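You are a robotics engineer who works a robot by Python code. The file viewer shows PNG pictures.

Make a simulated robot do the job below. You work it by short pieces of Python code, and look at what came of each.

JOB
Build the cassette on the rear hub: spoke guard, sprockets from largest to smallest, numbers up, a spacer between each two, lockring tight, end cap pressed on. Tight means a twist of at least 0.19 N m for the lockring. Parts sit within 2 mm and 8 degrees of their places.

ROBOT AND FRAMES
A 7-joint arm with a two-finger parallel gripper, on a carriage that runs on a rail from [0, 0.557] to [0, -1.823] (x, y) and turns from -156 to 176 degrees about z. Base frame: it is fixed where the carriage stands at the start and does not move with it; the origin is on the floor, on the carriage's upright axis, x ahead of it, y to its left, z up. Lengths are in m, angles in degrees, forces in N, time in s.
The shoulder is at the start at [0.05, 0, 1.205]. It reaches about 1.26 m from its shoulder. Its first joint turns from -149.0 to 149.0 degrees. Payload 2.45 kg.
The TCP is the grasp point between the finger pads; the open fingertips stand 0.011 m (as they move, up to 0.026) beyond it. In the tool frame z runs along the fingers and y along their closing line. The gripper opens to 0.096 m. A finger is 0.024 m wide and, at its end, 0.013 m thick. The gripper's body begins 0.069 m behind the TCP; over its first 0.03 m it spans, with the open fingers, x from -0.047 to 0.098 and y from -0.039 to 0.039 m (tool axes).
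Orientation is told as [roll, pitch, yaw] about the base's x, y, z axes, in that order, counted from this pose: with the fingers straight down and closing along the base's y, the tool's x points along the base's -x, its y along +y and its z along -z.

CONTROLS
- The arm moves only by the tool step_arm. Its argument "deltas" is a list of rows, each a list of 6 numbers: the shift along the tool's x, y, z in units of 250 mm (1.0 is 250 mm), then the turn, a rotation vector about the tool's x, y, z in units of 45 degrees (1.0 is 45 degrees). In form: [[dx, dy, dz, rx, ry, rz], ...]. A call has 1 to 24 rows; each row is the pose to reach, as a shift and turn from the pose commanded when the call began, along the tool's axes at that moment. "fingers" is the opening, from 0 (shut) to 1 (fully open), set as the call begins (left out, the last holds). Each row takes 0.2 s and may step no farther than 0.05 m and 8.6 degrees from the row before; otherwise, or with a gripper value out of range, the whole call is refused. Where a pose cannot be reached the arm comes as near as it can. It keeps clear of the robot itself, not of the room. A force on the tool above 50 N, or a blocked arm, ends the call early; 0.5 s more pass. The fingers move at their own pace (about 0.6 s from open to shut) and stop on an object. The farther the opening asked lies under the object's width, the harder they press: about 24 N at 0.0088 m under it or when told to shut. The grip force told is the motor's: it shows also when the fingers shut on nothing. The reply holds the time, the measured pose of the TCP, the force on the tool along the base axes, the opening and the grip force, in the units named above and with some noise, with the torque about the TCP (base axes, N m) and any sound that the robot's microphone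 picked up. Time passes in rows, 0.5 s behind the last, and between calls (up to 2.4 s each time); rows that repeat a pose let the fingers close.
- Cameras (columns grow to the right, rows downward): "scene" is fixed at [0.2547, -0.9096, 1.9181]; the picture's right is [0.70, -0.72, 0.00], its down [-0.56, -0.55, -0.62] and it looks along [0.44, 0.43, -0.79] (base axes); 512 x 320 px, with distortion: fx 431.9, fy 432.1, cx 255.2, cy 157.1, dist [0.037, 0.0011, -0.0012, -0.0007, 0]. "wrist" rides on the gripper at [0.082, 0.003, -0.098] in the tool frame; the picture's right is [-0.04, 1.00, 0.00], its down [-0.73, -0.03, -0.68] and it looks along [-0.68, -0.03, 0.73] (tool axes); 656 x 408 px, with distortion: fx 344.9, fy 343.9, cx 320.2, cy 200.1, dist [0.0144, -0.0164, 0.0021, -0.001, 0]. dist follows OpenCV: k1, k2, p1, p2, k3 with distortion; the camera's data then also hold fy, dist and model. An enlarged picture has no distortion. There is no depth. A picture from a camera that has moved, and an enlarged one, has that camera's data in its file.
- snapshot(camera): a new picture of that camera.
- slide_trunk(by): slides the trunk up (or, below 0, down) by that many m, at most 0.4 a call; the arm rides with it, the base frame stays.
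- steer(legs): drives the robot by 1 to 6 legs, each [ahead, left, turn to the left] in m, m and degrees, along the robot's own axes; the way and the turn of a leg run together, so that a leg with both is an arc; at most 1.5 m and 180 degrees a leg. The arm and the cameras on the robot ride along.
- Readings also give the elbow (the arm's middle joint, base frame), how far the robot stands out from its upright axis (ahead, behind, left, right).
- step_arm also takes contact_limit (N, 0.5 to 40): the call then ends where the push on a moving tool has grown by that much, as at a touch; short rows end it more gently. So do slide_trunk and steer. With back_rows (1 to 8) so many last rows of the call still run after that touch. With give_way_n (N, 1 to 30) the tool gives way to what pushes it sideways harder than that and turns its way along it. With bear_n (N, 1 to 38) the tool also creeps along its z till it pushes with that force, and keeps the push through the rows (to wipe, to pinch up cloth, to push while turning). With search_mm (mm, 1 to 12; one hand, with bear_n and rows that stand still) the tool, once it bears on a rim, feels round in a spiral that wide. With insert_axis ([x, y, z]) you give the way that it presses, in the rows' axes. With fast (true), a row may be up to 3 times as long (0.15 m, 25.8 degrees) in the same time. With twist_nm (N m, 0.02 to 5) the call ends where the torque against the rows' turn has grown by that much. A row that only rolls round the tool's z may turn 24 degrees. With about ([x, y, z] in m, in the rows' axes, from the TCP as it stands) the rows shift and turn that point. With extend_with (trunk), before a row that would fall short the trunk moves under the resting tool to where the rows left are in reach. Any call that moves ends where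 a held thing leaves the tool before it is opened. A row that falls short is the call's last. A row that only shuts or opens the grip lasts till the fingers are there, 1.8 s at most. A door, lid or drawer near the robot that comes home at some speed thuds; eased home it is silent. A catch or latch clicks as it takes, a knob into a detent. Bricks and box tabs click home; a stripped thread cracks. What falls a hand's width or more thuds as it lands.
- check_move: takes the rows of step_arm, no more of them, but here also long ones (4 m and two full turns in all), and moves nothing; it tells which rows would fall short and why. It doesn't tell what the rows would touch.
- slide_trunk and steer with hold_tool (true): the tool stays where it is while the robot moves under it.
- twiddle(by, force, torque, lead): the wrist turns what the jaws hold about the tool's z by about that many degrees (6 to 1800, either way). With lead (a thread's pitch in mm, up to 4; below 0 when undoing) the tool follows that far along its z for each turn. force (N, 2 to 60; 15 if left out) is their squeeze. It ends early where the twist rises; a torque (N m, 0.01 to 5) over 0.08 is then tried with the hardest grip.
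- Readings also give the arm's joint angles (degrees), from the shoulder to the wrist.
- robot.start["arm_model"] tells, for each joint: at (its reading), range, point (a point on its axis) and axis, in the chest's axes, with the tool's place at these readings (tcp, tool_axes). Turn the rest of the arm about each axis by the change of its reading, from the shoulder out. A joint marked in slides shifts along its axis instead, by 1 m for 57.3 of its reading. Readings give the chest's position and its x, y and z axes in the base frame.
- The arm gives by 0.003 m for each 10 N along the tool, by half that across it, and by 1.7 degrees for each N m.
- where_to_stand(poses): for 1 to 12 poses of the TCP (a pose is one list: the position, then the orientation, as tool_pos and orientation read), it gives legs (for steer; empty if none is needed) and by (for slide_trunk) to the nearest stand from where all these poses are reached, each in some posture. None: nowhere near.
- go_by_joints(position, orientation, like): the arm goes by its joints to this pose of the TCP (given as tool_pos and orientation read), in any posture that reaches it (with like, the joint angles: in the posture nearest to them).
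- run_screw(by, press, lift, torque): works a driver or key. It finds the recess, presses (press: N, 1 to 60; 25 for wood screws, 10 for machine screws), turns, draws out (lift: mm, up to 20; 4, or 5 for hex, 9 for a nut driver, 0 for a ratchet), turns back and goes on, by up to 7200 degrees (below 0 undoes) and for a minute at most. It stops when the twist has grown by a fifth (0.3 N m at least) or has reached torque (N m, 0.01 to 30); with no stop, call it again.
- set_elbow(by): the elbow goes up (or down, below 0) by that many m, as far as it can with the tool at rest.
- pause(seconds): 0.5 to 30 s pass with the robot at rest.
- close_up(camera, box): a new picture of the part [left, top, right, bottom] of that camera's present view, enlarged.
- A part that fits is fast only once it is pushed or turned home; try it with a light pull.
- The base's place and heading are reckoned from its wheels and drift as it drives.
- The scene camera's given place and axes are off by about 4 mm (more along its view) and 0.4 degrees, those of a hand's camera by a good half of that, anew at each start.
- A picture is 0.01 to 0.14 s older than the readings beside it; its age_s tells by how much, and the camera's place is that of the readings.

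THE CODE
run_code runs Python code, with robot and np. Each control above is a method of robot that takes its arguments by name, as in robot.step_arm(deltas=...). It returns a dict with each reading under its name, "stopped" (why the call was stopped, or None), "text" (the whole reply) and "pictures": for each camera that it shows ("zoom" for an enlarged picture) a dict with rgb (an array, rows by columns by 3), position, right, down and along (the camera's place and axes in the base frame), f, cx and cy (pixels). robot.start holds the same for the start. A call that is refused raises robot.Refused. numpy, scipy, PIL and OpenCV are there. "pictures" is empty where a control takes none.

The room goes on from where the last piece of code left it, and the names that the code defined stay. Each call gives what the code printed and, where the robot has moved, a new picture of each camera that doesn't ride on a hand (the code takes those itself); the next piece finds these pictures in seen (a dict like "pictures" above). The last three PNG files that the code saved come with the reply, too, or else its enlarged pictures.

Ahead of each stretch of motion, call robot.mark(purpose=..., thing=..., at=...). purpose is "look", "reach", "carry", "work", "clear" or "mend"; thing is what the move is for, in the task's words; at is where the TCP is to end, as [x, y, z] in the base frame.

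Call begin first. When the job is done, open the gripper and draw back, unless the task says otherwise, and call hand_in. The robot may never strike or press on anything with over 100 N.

Request:
begin()

```text
The code runs in /workdir/runs/start0.
clock: 0.0
tool_pos: [0.1971, -0.7213, 1.2045]
orientation: [-0.1, -0.1, -0.1]
wrist_force: [0.1, 1.3, -0.7]
moment: [-0.01, 0.0, 0.03]
opening: 0.0959
grip_force: 0.0
joint angles: [78.4, 106.4, 11.5, 6.1, 0.0, -106.3, -78.4]
elbow: [0.1804, -0.6255, 1.3948]
trunk travel left (down, up): [-0.71, 0.0]
robot x, y, heading: [0.0005, 0.0017, 0.1]
stands out: [0.245, 0.267, 0.767, 2.033]
chest position: [-0.0007, -0.0003, 1.2052]
chest axes: [[1.0, 0.0, 0.0], [0.0, 1.0, 0.0], [0.0, 0.0, 1.0]]
at 0 s; pictures: scene
```

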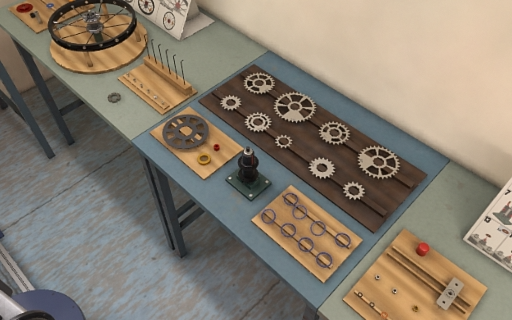

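```python
import numpy as np, cv2, json
from PIL import Image
print(robot.start.keys())
for k,v in robot.start.items():
    if k!='pictures': print(k, v)
for k,v in robot.start['pictures'].items():
    print(k,{a:b for a,b in v.items() if a!='rgb'})
def save(p,name,scale=1):
    im=Image.fromarray(p['rgb'])
    if scale!=1: im=im.resize((int(im.width*scale),int(im.height*scale)),Image.LANCZOS)
    im.save(name)
z1=robot.close_up(camera='scene',box=[150,100,280,190]); p=z1['pictures']['zoom']; print({a:b for a,b in p.items() if a!='rgb'}, p['rgb'].shape); save(p,'a.png')
z2=robot.close_up(camera='scene',box=[195,55,435,230]); save(z2['pictures']['zoom'],'b.png')
w=robot.snapshot(camera='wrist'); save(w['pictures']['wrist'],'c.png');print({a:b for a,b in w['pictures']['wrist'].items() if a!='rgb'})
```

```text
dict_keys(['stopped', 'text', 'clock', 'tool_pos', 'orientation', 'wrist_force', 'moment', 'opening', 'grip_force', 'joint angles', 'elbow', 'trunk travel left (down, up)', 'robot x, y, heading', 'stands out', 'chest position', 'chest axes', 'pictures', 'arm_model'])
stopped None
text clock: 0.0
tool_pos: [0.1971, -0.7213, 1.2045]
orientation: [-0.1, -0.1, -0.1]
wrist_force: [0.1, 1.3, -0.7]
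moment: [-0.01, 0.0, 0.03]
opening: 0.0959
grip_force: 0.0
joint angles: [78.4, 106.4, 11.5, 6.1, 0.0, -106.3, -78.4]
elbow: [0.1804, -0.6255, 1.3948]
trunk travel left (down, up): [-0.71, 0.0]
robot x, y, heading: [0.0005, 0.0017, 0.1]
stands out: [0.245, 0.267, 0.767, 2.033]
chest position: [-0.0007, -0.0003, 1.2052]
chest axes: [[1.0, 0.0, 0.0], [0.0, 1.0, 0.0], [0.0, 0.0, 1.0]]
clock 0.0
tool_pos [0.1971, -0.7213, 1.2045]
orientation [-0.1, -0.1, -0.1]
wrist_force [0.1, 1.3, -0.7]
moment [-0.01, 0.0, 0.03]
opening 0.0959
grip_force 0.0
joint angles [78.4, 106.4, 11.5, 6.1, 0.0, -106.3, -78.4]
elbow [0.1804, -0.6255, 1.3948]
trunk travel left (down, up) [-0.71, 0.0]
robot x, y, heading [0.0005, 0.0017, 0.1]
stands out [0.245, 0.267, 0.767, 2.033]
chest position [-0.0007, -0.0003, 1.2052]
chest axes [[1.0, 0.0, 0.0], [0.0, 1.0, 0.0], [0.0, 0.0, 1.0]]
arm_model {'at': [78.42, 106.39, 11.48, 6.09, 0.05, -106.28, -78.44], 'range': [[-147.0, 147.0], [38.0, 138.0], [0.0, 17.0], [0.0, 17.0], [-164.0, 164.0], [-115.0, 115.0], [-172.0, 172.0]], 'point': [[0.05, 0.0, -0.13], [0.05, 0.0, 0.0], [0.154, -0.5079, 0.1524], [0.1784, -0.6266, 0.1881], [0.1784, -0.6266, 0.1881], [0.1976, -0.7206, 0.2163], [0.1977, -0.7207, 0.1513]], 'axis': [[0.0, 0.0, -1.0], [-0.9797, -0.2007, 0.0], [0.1925, -0.9399, 0.2821], [0.1925, -0.9399, 0.2821], [0.1925, -0.9399, 0.2821], [-0.9796, -0.2009, -0.0008], [0.0012, -0.0017, -1.0]], 'slides': [False, False, True, True, False, False, False], 'tcp': [0.1979, -0.721, -0.0003], 'tool_axes': [[-1.0, -0.0005, -0.0012], [-0.0005, 1.0, -0.0017], [0.0012, -0.0017, -1.0]]}
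scene {'position': array([ 0.2547, -0.9096,  1.9181]), 'right': array([ 0.6987, -0.7154,  0.    ]), 'down': array([-0.5618, -0.5486, -0.6192]), 'along': array([ 0.443 ,  0.4326, -0.7852]), 'f': 431.9, 'cx': 255.2, 'cy': 157.1, 'fy': 432.1, 'dist': array([ 0.037 ,  0.0011, -0.0012, -0.0007,  0.    ]), 'model': 'radial', 'age_s': 0.08}
wrist {'position': array([ 0.116 , -0.7176,  1.3028]), 'right': array([ 3.860e-02,  9.992e-01, -8.000e-04]), 'down': array([ 0.7341, -0.0279,  0.6785]), 'along': array([ 0.678 , -0.0267, -0.7346]), 'f': 344.9, 'cx': 320.2, 'cy': 200.1, 'fy': 343.9, 'dist': array([ 0.0144, -0.0164,  0.0021, -0.001 ,  0.    ]), 'model': 'radial', 'age_s': 0.023}
{'position': array([ 0.2547, -0.9096,  1.9181]), 'right': array([ 0.6987, -0.7154,  0.    ]), 'down': array([-0.5618, -0.5486, -0.6192]), 'along': array([ 0.443 ,  0.4326, -0.7852]), 'f': 1538.5, 'cx': 398.7, 'cy': 202.9, 'age_s': 0.08} (320, 512, 3)
{'position': array([ 0.116 , -0.7176,  1.3028]), 'right': array([ 3.860e-02,  9.992e-01, -8.000e-04]), 'down': array([ 0.7341, -0.0279,  0.6785]), 'along': array([ 0.678 , -0.0267, -0.7346]), 'f': 344.9, 'cx': 320.2, 'cy': 200.1, 'fy': 343.9, 'dist': array([ 0.0144, -0.0164,  0.0021, -0.001 ,  0.    ]), 'model': 'radial', 'age_s': 0.023}
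at 0 s; pictures: a.png, b.png, c.png
```

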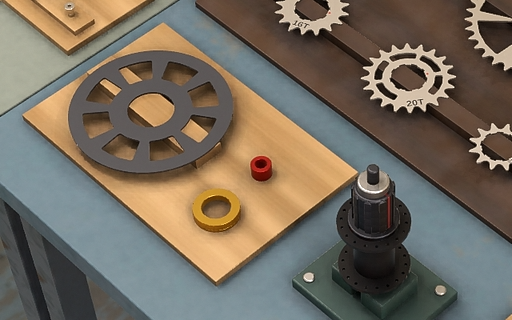

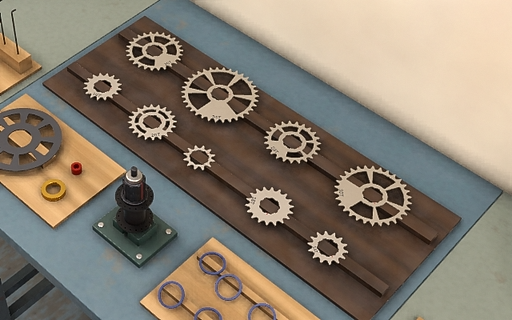

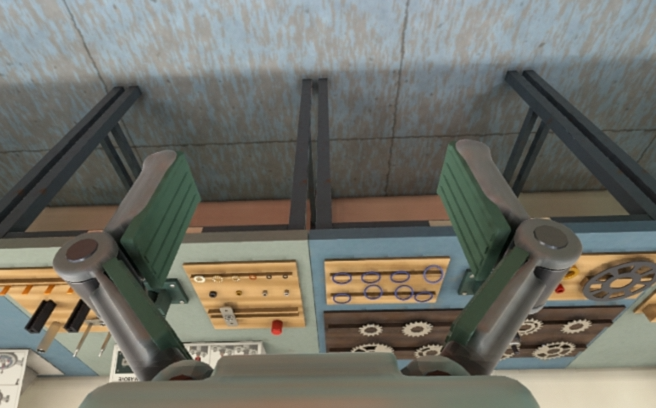

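```python
def zoom(cam,cx,cy,w):
    h=w*(320/512 if cam=='scene' else 408/656)
    r=robot.close_up(camera=cam,box=[cx-w/2,cy-h/2,cx+w/2,cy+h/2]); return r['pictures']['zoom']
Z={}
Z['hub']=zoom('scene',248,172,96)
Z['guard']=zoom('scene',190,135,86)
Z['lock']=zoom('scene',210,155,50)
Z['sp1']=zoom('scene',288,215,86)
Z['sp2']=zoom('scene',322,245,86)
for k,v in Z.items(): print(k,{a:b for a,b in v.items() if a in('f','cx','cy')})
save(Z['hub'],'a.png',2); save(Z['guard'],'b.png',2); save(Z['lock'],'c.png',2)
```

```text
hub {'f': 2303.5, 'cx': 294.3, 'cy': 80.5}
guard {'f': 2569.5, 'cx': 642.8, 'cy': 291.2}
lock {'f': 4427.5, 'cx': 718.9, 'cy': 181.3}
sp1 {'f': 2571.5, 'cx': 60.7, 'cy': -184.4}
sp2 {'f': 2573.4, 'cx': -141.3, 'cy': -363.0}
at 0 s; pictures: a.png, b.png, c.png
```

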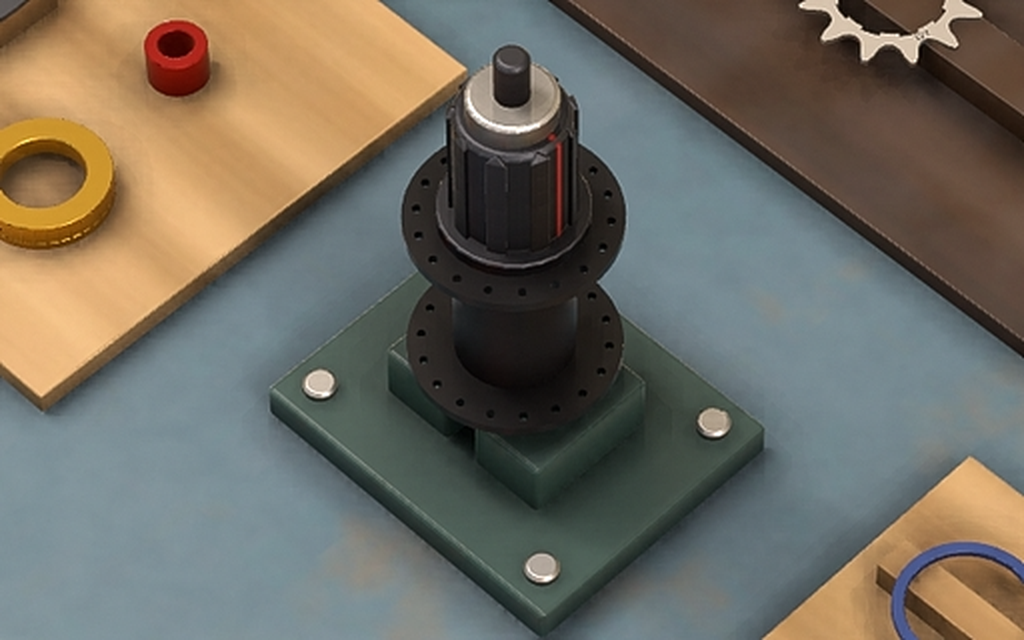

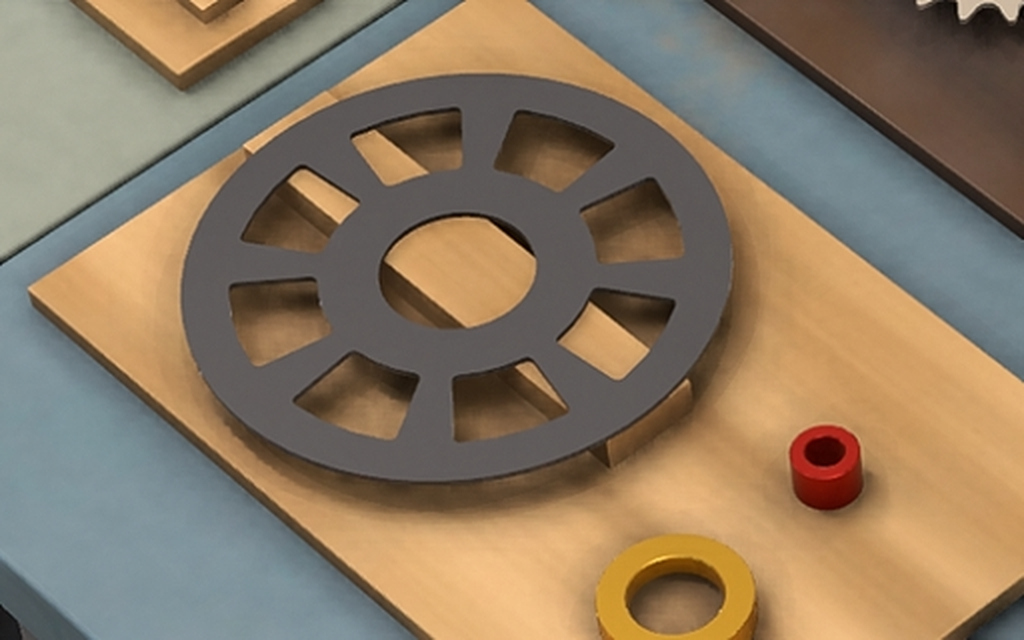

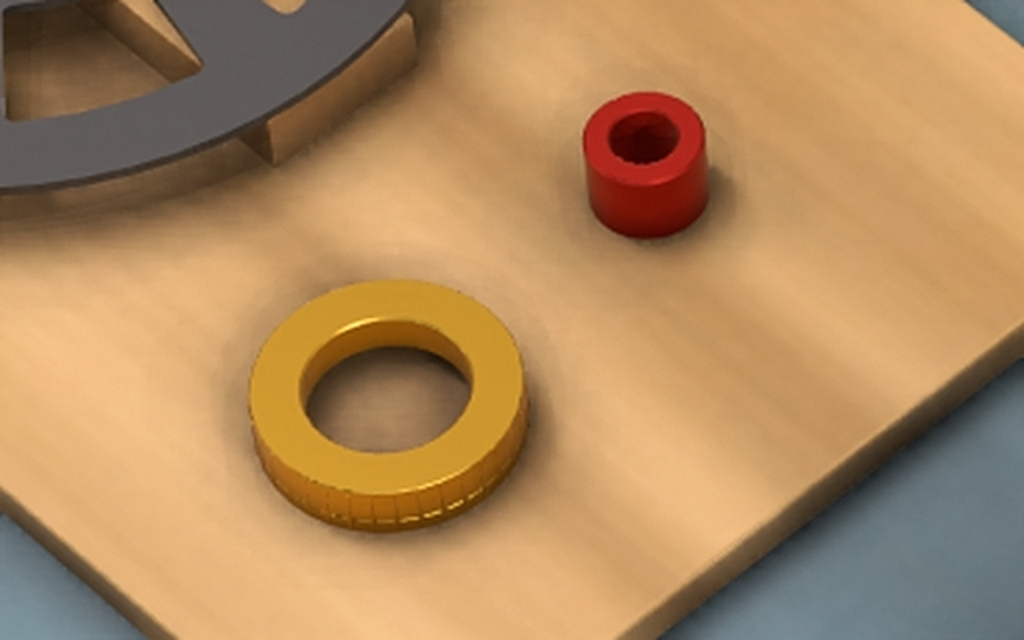

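```python
S={'A':(259,82),'B':(296,107),'C':(335,133),'D':(379,162),'E':(231,103),'F':(258,122),'G':(284,142),'H':(322,168),'I':(354,191)}
ims=[]
for k,(x,y) in S.items():
    Z[k]=zoom('scene',x,y,64)
def tile(keys,name,cols=2,scale=1.5):
    ims=[cv2.resize(Z[k]['rgb'],None,fx=scale,fy=scale,interpolation=cv2.INTER_CUBIC) for k in keys]
    while len(ims)%cols: ims.append(np.zeros_like(ims[0]))
    Image.fromarray(np.vstack([np.hstack(ims[i:i+cols]) for i in range(0,len(ims),cols)])).save(name)
tile('ABCD','a.png'); tile('EFGH','b.png'); tile(['I','sp1','sp2'],'c.png')
```

```text
at 0 s; pictures: a.png, b.png, c.png
```

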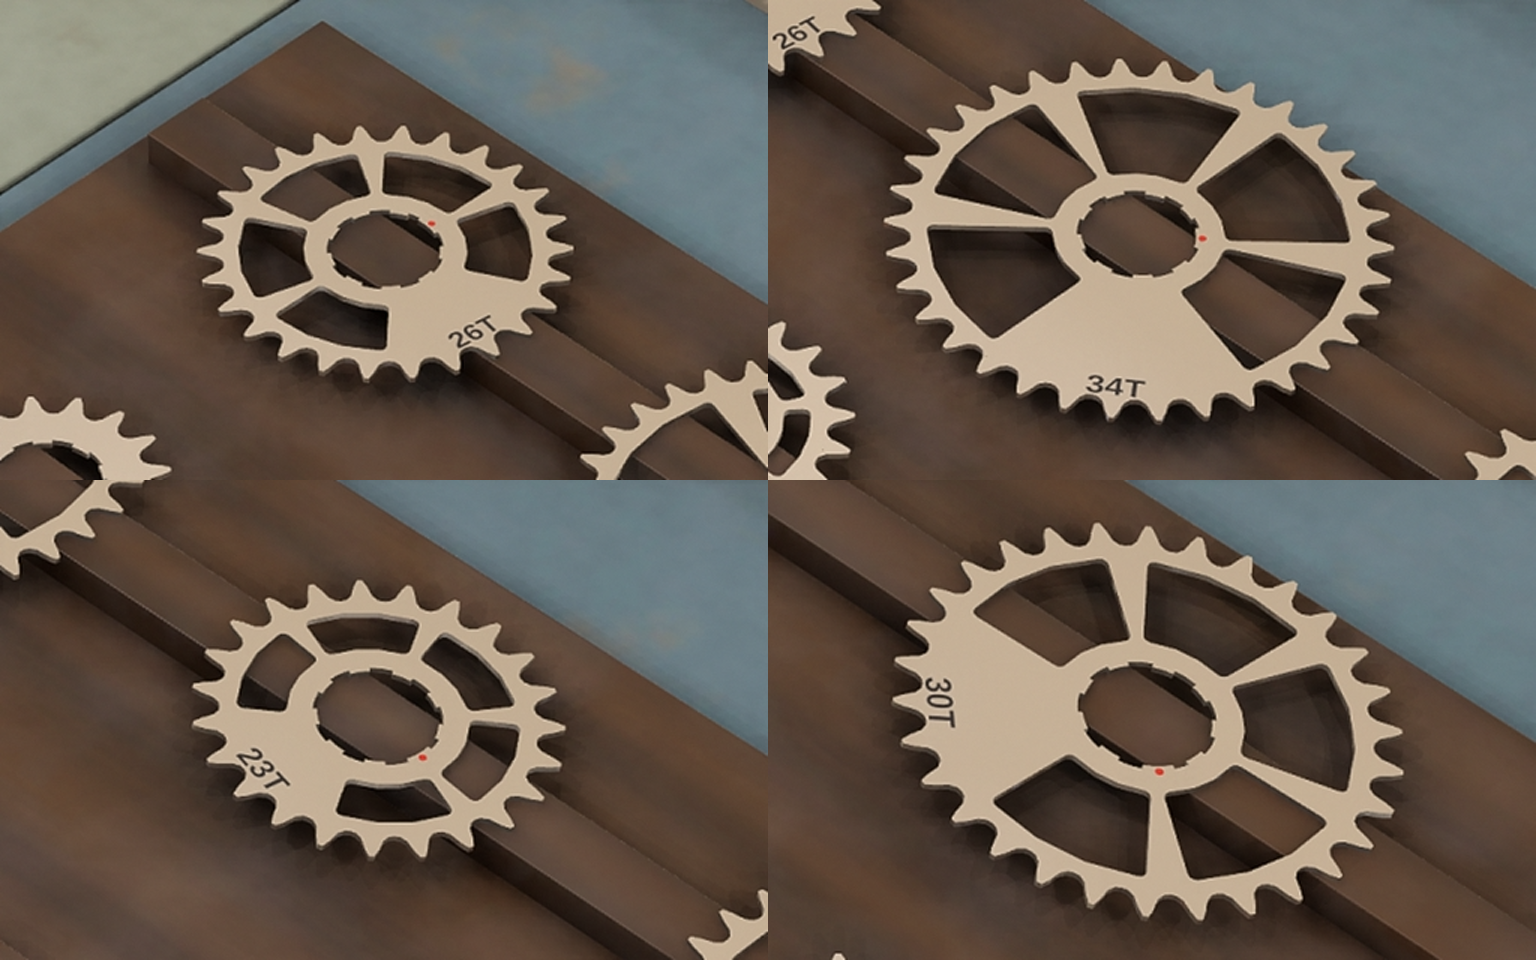

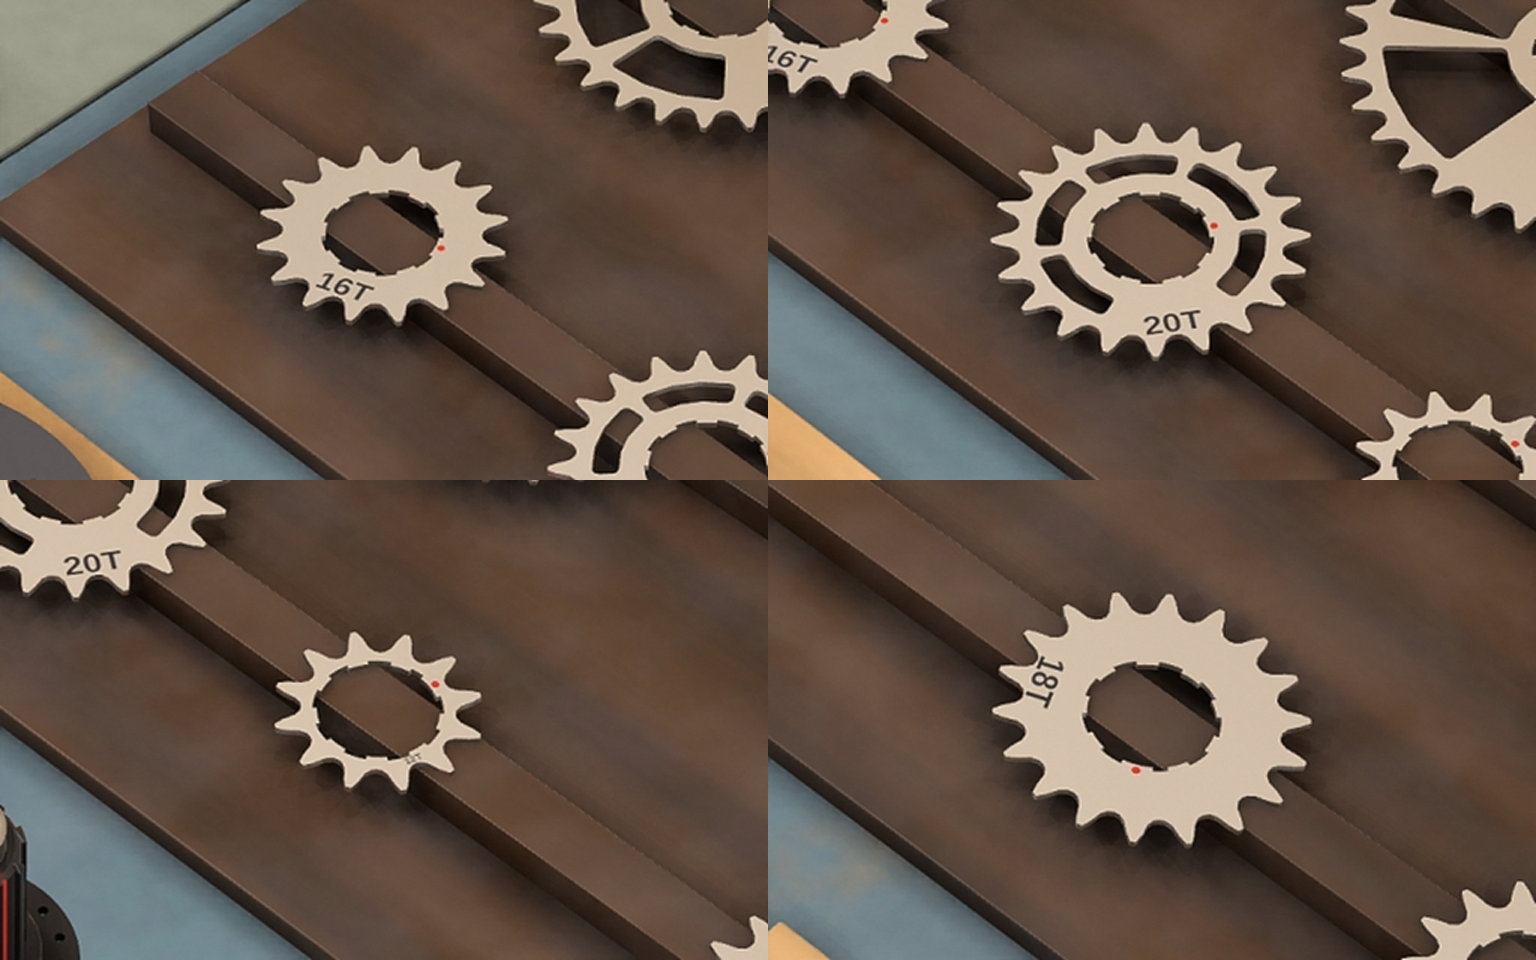

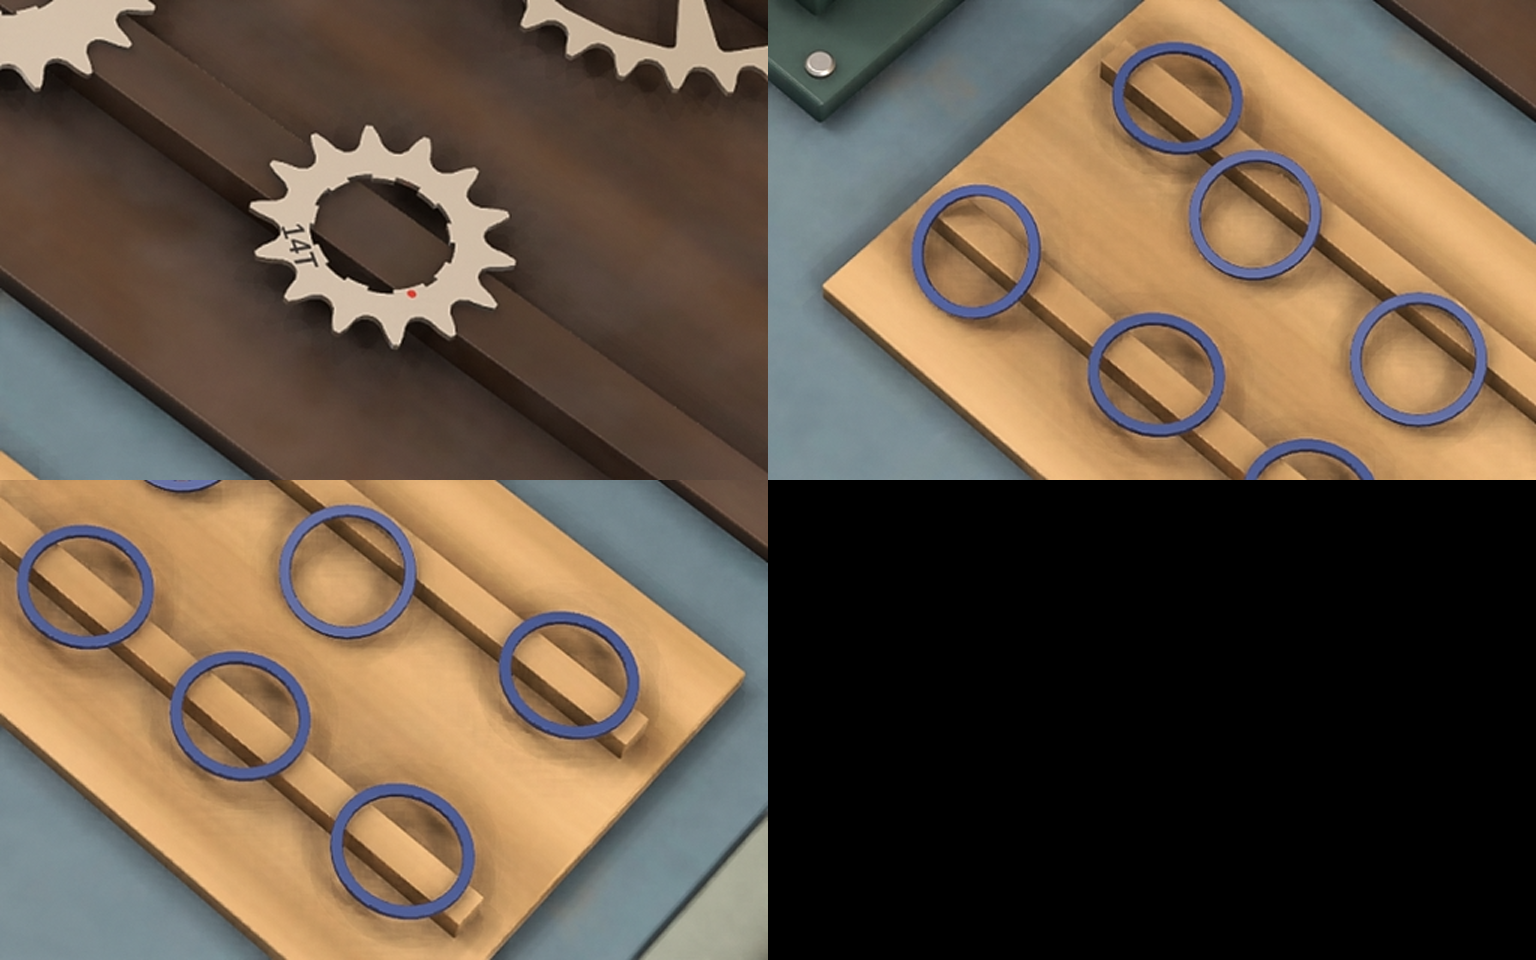

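```python
Z['w1']=zoom('wrist',385,300,164)
Z['w2']=zoom('wrist',580,300,150)
Z['w3']=zoom('wrist',470,290,110)
save(Z['w1'],'a.png',2); save(Z['w2'],'b.png',2); save(Z['w3'],'c.png',2)
print(Z['w1']['rgb'].shape,{a:b for a,b in Z['w1'].items() if a!='rgb'})
```

```text
(412, 656, 3) {'position': array([ 0.116 , -0.7176,  1.3028]), 'right': array([ 3.860e-02,  9.992e-01, -8.000e-04]), 'down': array([ 0.7341, -0.0279,  0.6785]), 'along': array([ 0.678 , -0.0267, -0.7346]), 'f': 1381.8, 'cx': 68.7, 'cy': -193.8, 'age_s': 0.023}
at 0 s; pictures: a.png, b.png, c.png
```

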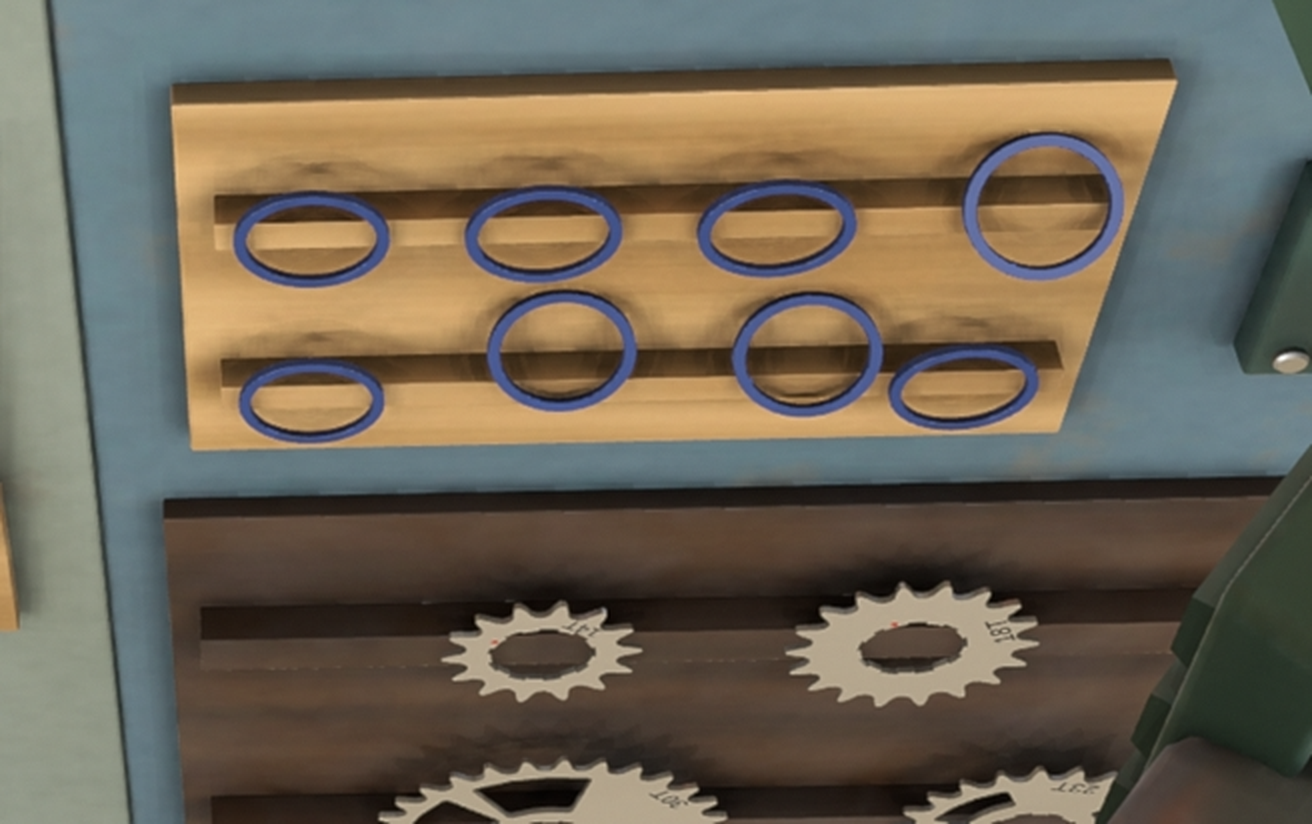

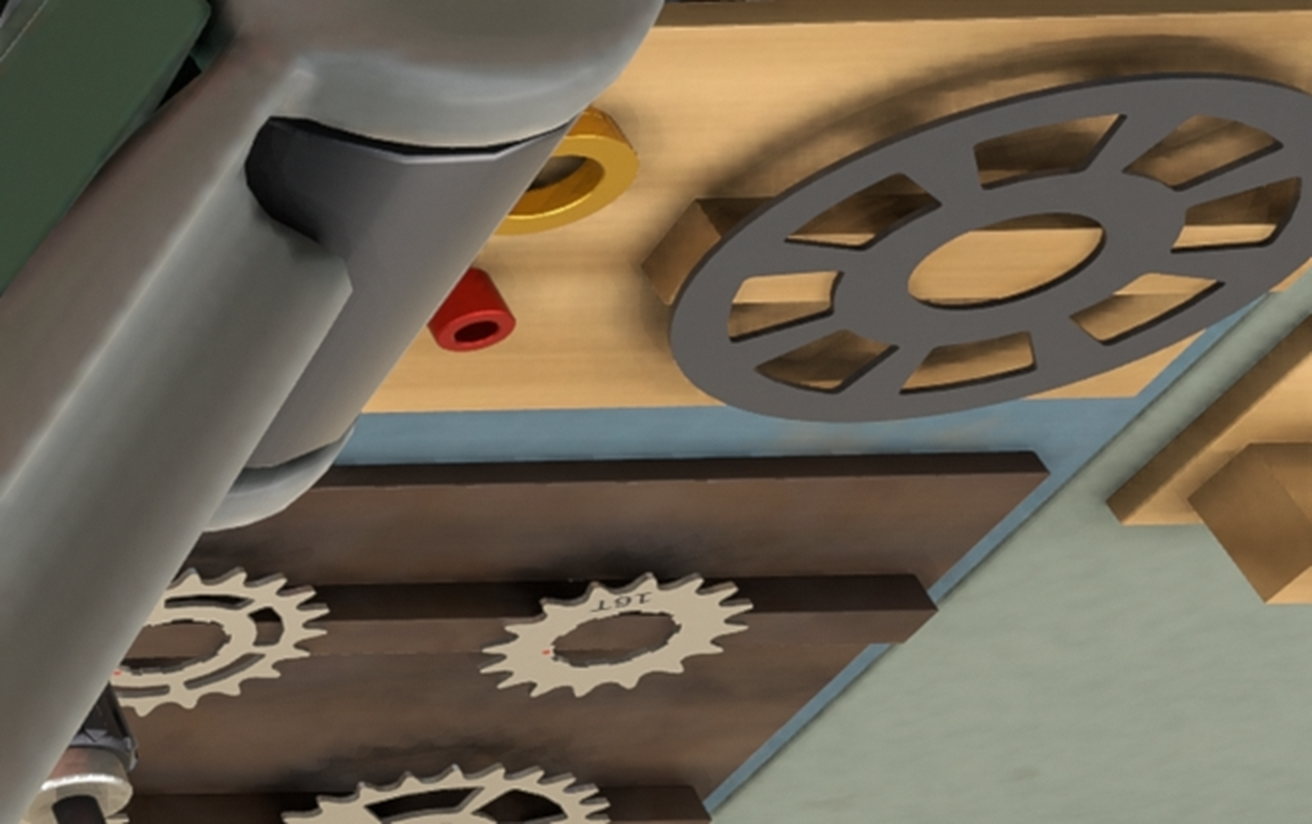

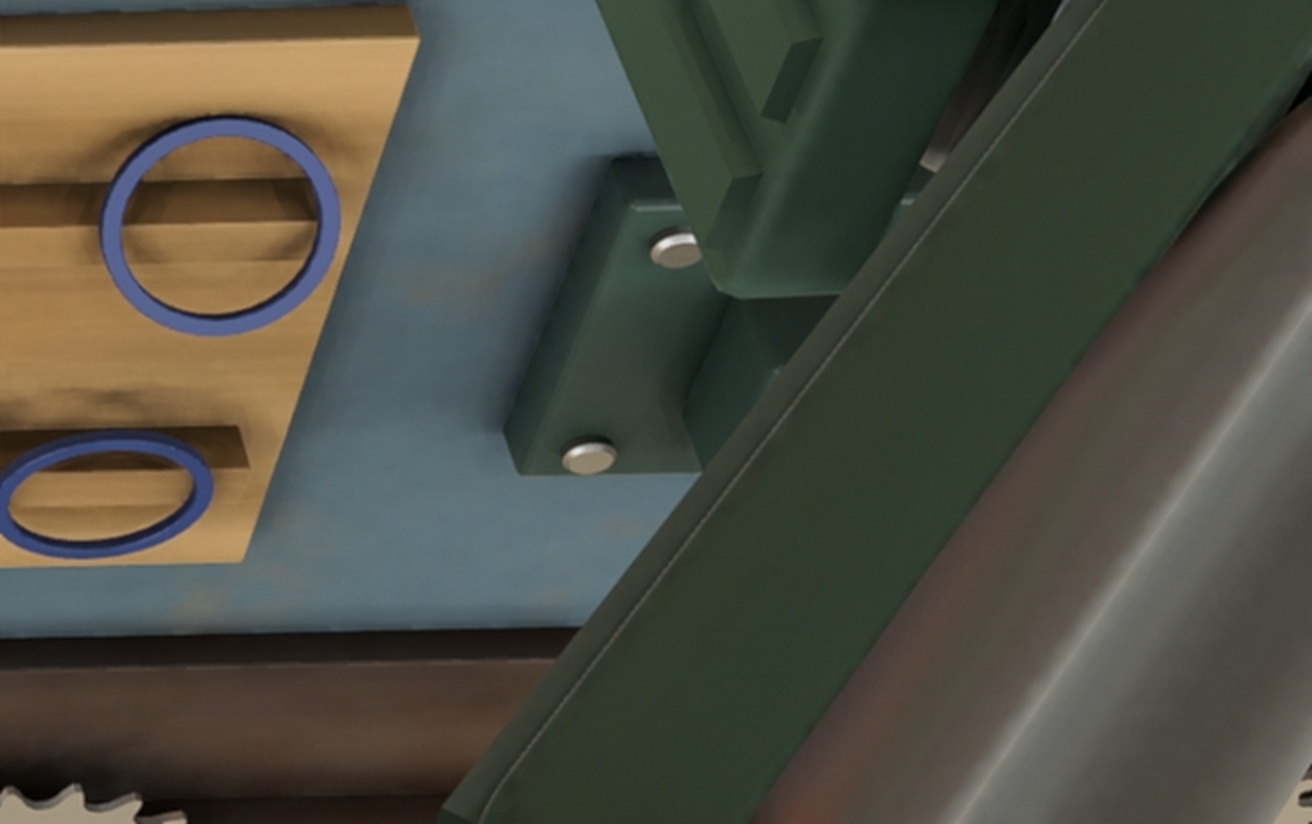

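```python
from scipy.spatial.transform import Rotation as Rot
from scipy.optimize import least_squares
from scipy import ndimage as ndi
def camR(p): 
    M=np.array([p['right'],p['down'],p['along']],float); U,_,Vt=np.linalg.svd(M); return U@Vt
def ray(p,u,v):
    if 'dist' in p:
        K=np.array([[p['f'],0,p['cx']],[0,p['fy'],p['cy']],[0,0,1]])
        x,y=cv2.undistortPoints(np.array([[[u,v]]],float),K,np.array(p['dist']))[0,0]
    else: x,y=(u-p['cx'])/p['f'],(v-p['cy'])/p['f']
    d=camR(p).T@np.array([x,y,1]); return d/np.linalg.norm(d)
def proj(p,P):
    P=np.atleast_2d(P); c=(P-p['position'])@camR(p).T
    if 'dist' in p:
        K=np.array([[p['f'],0,p['cx']],[0,p['fy'],p['cy']],[0,0,1]])
        return cv2.projectPoints(c,np.zeros(3),np.zeros(3),K,np.array(p['dist']))[0][:,0]
    return np.c_[p['cx']+p['f']*c[:,0]/c[:,2],p['cy']+p['f']*c[:,1]/c[:,2]]
def onz(p,u,v,z):
    d=ray(p,u,v); return p['position']+d*(z-p['position'][2])/d[2]
def tri(obs):
    A=np.zeros((3,3));b=np.zeros(3);L=[]
    for p,u,v in obs:
        d=ray(p,u,v);M=np.eye(3)-np.outer(d,d);A+=M;b+=M@p['position'];L.append((M,p['position']))
    X=np.linalg.solve(A,b); return X,[round(float(np.linalg.norm(M@(X-o)))*1000,1) for M,o in L]
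np.set_printoptions(precision=4,suppress=True,linewidth=160)
print('14T',tri([(Z['I'],383/1.5,234/1.5),(Z['w1'],542/2,652/2)]))
print('18T',tri([(Z['H'],(1152-768)/1.5,(716-480)/1.5),(Z['w1'],914/2,645/2)]))
print('16T',tri([(Z['E'],383/1.5,233/1.5),(Z['w2'],617/2,636/2)]))
print('guard',tri([(Z['guard'],458/2,270/2),(Z['w2'],1006/2,261/2)]))
print('cap',tri([(Z['lock'],645/2,137/2),(Z['w2'],476/2,331/2)]))
print('bolt',tri([(Z['hub'],714/2,421/2),(Z['w3'],589/2,458/2)]))
print('spacer',tri([(Z['sp2'],402/1.5,(849-480)/1.5),(Z['w1'],311/2,241/2)]))
print('spacer',tri([(Z['sp2'],569/1.5,(673-480)/1.5),(Z['w1'],311/2,402/2)]))
print('board corner',tri([(Z['sp2'],744/1.5,(673-480)/1.5),(Z['w1'],191/2,450/2)]))
print('board corner',tri([(Z['sp1'],(823-768)/1.5,(285)/1.5),(Z['w1'],1176/2,80/2)]))
```

```text
14T (array([ 0.9474, -0.6258,  0.8866]), [2.8, 2.8])
18T (array([ 0.9471, -0.5096,  0.8869]), [2.3, 2.3])
16T (array([ 0.9466, -0.1182,  0.8874]), [1.0, 1.0])
guard (array([ 0.7572, -0.1098,  0.8884]), [0.7, 0.7])
cap (array([ 0.7828, -0.2268,  0.8888]), [0.2, 0.2])
bolt (array([ 0.7984, -0.4259,  0.8818]), [0.7, 0.7])
spacer (array([ 0.721 , -0.6984,  0.8877]), [2.1, 2.1])
spacer (array([ 0.8   , -0.6982,  0.8865]), [2.3, 2.3])
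board corner (array([ 0.8426, -0.733 ,  0.8753]), [2.8, 2.8])
board corner (array([ 0.6764, -0.4818,  0.8772]), [0.3, 0.3])
at 0 s; pictures: none, as the robot has not moved
```

```python
def rect(p,c,z,half,res=0.0002):
    # top view: image right=+x, up=+y
    n=int(round(2*half/res)); g=(np.arange(n)-(n-1)/2)*res
    X,Y=np.meshgrid(c[0]+g,c[1]-g)
    uv=proj(p,np.c_[X.ravel(),Y.ravel(),np.full(X.size,z)]).astype(np.float32)
    return cv2.remap(p['rgb'],uv[:,0].reshape(n,n),uv[:,1].reshape(n,n),cv2.INTER_CUBIC)
names=dict(A=26,B=34,C=23,D=30,E=16,F=20,G=12,H=18,I=14)
cen=dict(A=(385,249),B=(1139-768,234),C=(378,716-480),D=(1147-768,714-480),E=(383,233),F=(1150-768,238),G=(378,710-480),H=(1152-768,716-480),I=(383,234))
P0={}
for k in names:
    P0[k]=onz(Z[k],cen[k][0]/1.5,cen[k][1]/1.5,0.887); print(k,names[k],P0[k])
P0['guard']=onz(Z['guard'],458/2,270/2,0.888);print(P0['guard'])
def grid(im,res,step=0.01):
    im=im.copy();n=im.shape[0];c=(n-1)/2
    for r in np.arange(step,n*res/2,step):
        cv2.circle(im,(int(c*16),int(c*16)),int(r/res*16),(0,255,0),1,cv2.LINE_AA,4)
    return im
def mosaic(ims,cols):
    ims=list(ims)
    while len(ims)%cols: ims.append(np.zeros_like(ims[0]))
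    return np.vstack([np.hstack(ims[i:i+cols]) for i in range(0,len(ims),cols)])
Image.fromarray(mosaic([grid(rect(Z[k],P0[k],P0[k][2],0.075),0.0002) for k in ['guard','B','D','A']],2)).save('a.png')
Image.fromarray(mosaic([grid(rect(Z[k],P0[k],P0[k][2],0.052),0.0002) for k in 'CFHEIG'],3)).save('b.png')
for nm,(u,v) in dict(a=(319,382),b=(541,567),c=(714,421)).items(): print(nm,onz(Z['hub'],u/2,v/2,0.882))
```

```text
A 26 [ 1.0836 -0.1193  0.887 ]
B 34 [ 1.0834 -0.2863  0.887 ]
C 23 [ 1.0831 -0.4527  0.887 ]
D 30 [ 1.0835 -0.6189  0.887 ]
E 16 [ 0.947 -0.119  0.887]
F 20 [ 0.9468 -0.2459  0.887 ]
G 12 [ 0.9437 -0.3607  0.887 ]
H 18 [ 0.9467 -0.5121  0.887 ]
I 14 [ 0.9465 -0.6287  0.887 ]
[ 0.7571 -0.1088  0.888 ]
a [ 0.7317 -0.3398  0.882 ]
b [ 0.7313 -0.4264  0.882 ]
c [ 0.7983 -0.4268  0.882 ]
at 0 s; pictures: a.png, b.png
```

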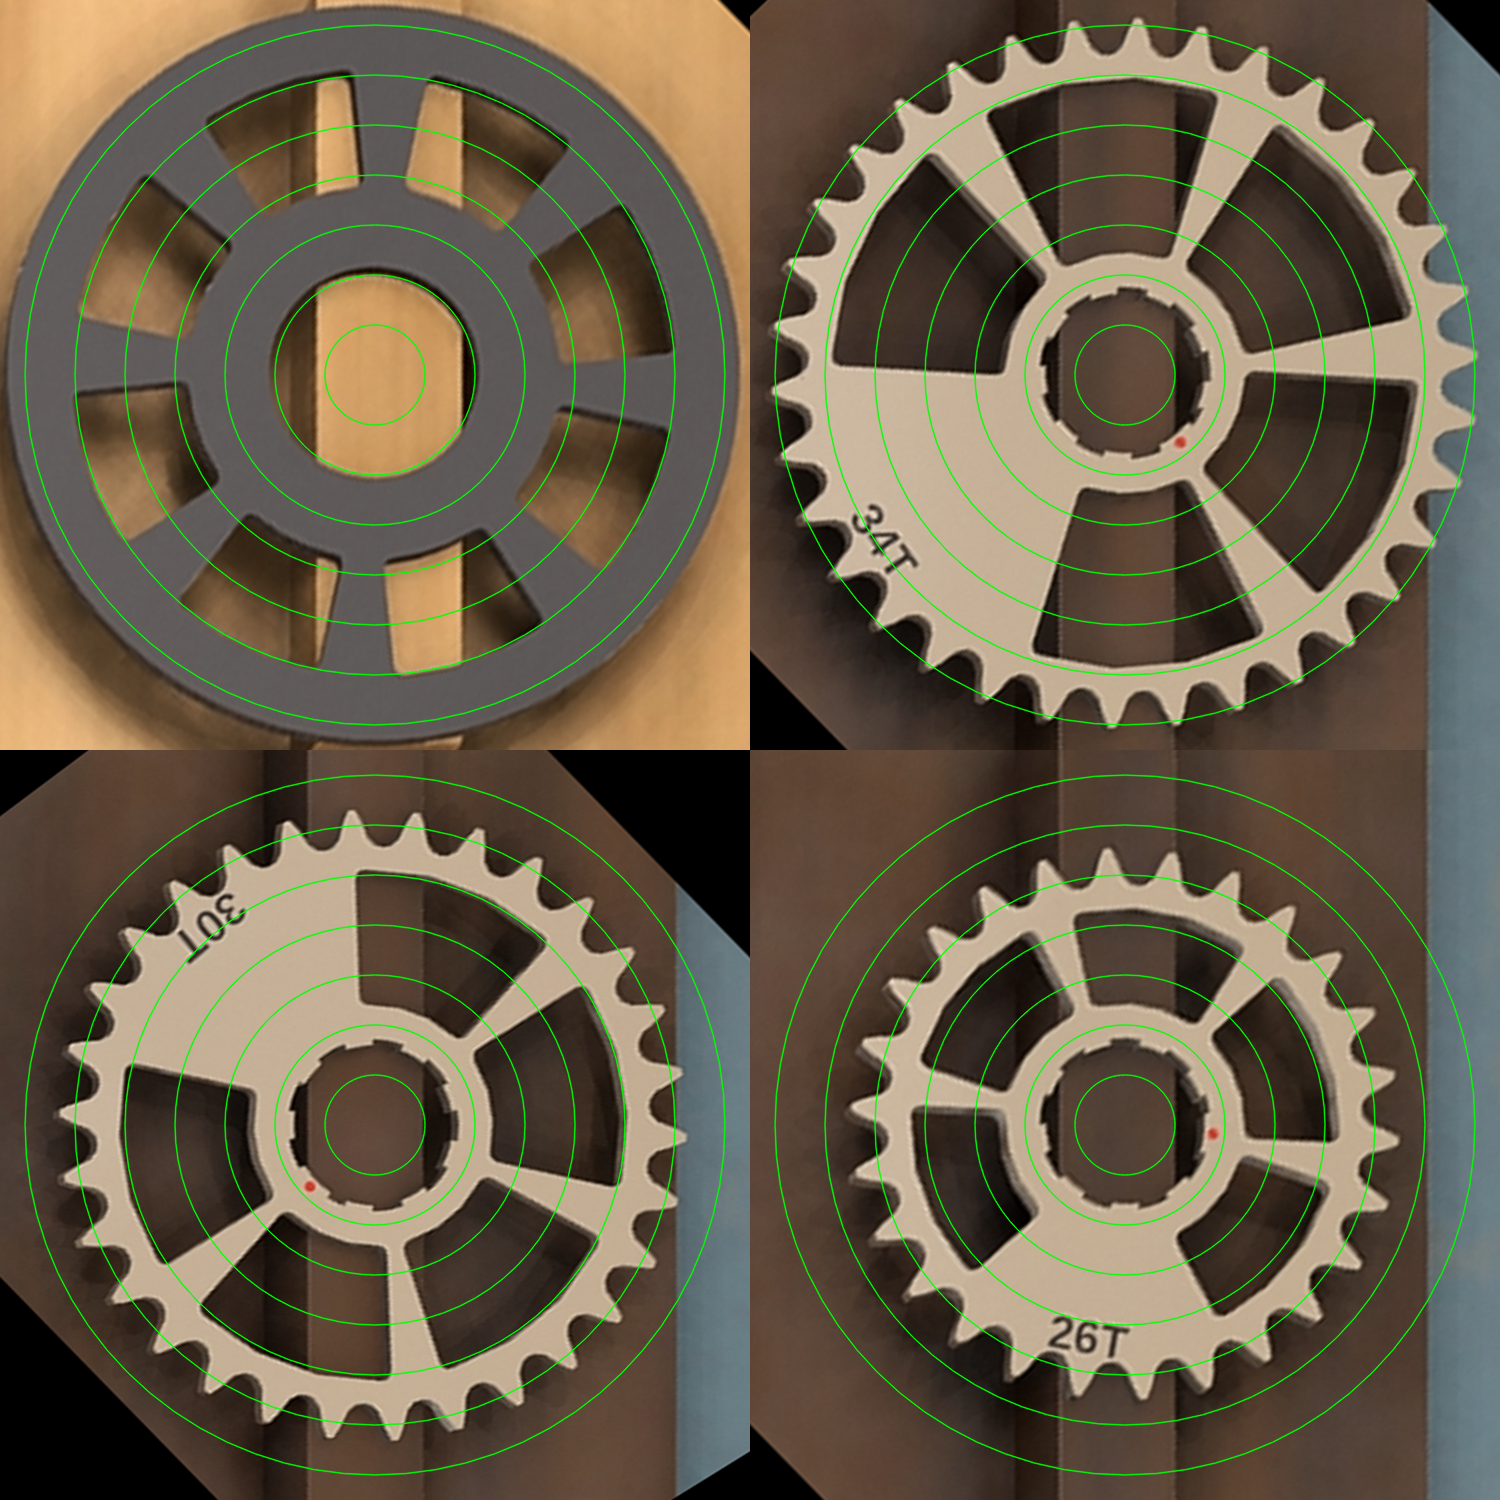

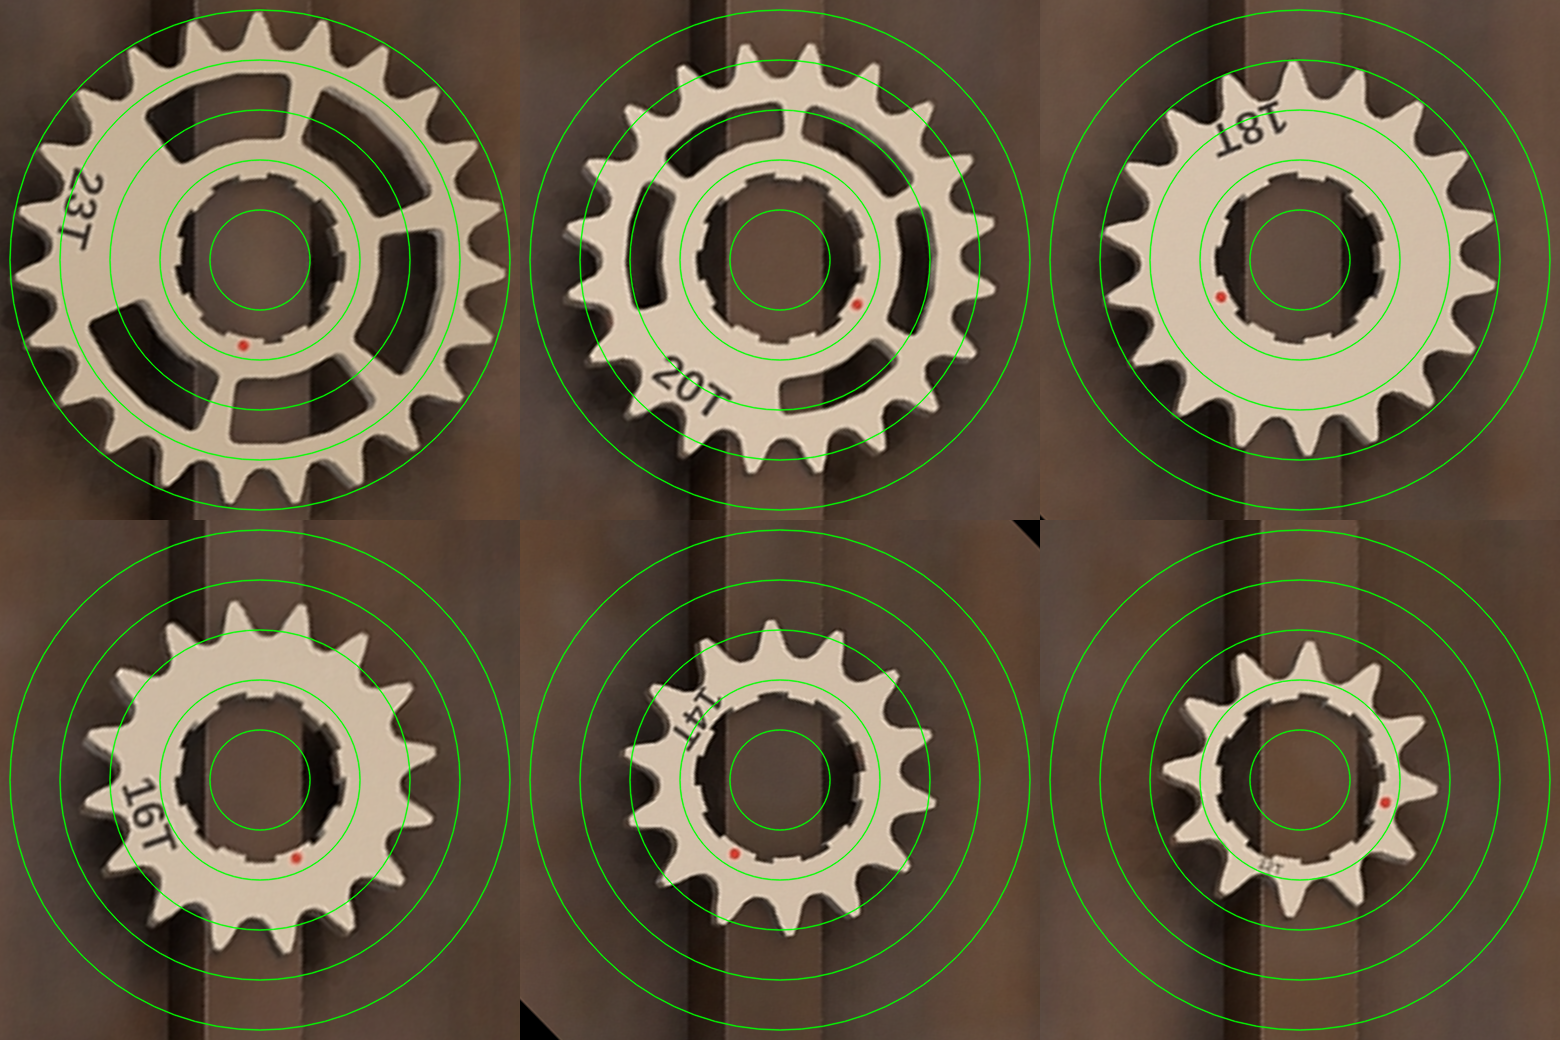

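```python
Z['fl']=zoom('wrist',150,215,230); Z['fr']=zoom('wrist',490,205,230)
Image.fromarray(mosaic([cv2.resize(Z[k]['rgb'],None,fx=1.2,fy=1.2,interpolation=cv2.INTER_CUBIC) for k in('fl','fr')],2)).save('a.png')
Z['hub2']=zoom('scene',248,160,54)
save(Z['hub2'],'b.png',3)
hubxy=np.array([0.765,-0.3833])
for z in np.arange(0.87,1.02,0.01): print(round(z,3),proj(Z['hub2'],[*hubxy,z])*3)
```

```text
0.87 [[ 779.9803 1104.9103]]
0.88 [[ 778.79   1049.3583]]
0.89 [[777.5848 993.1145]]
0.9 [[776.3645 936.1659]]
0.91 [[775.1288 878.4991]]
0.92 [[773.8775 820.1005]]
0.93 [[772.6101 760.956 ]]
0.94 [[771.3265 701.0513]]
0.95 [[770.0263 640.3716]]
0.96 [[768.7091 578.9018]]
0.97 [[767.3747 516.6264]]
0.98 [[766.0226 453.5294]]
0.99 [[764.6527 389.5944]]
1.0 [[763.2643 324.8046]]
1.01 [[761.8574 259.1428]]
1.02 [[760.4313 192.5913]]
at 0 s; pictures: a.png, b.png
```

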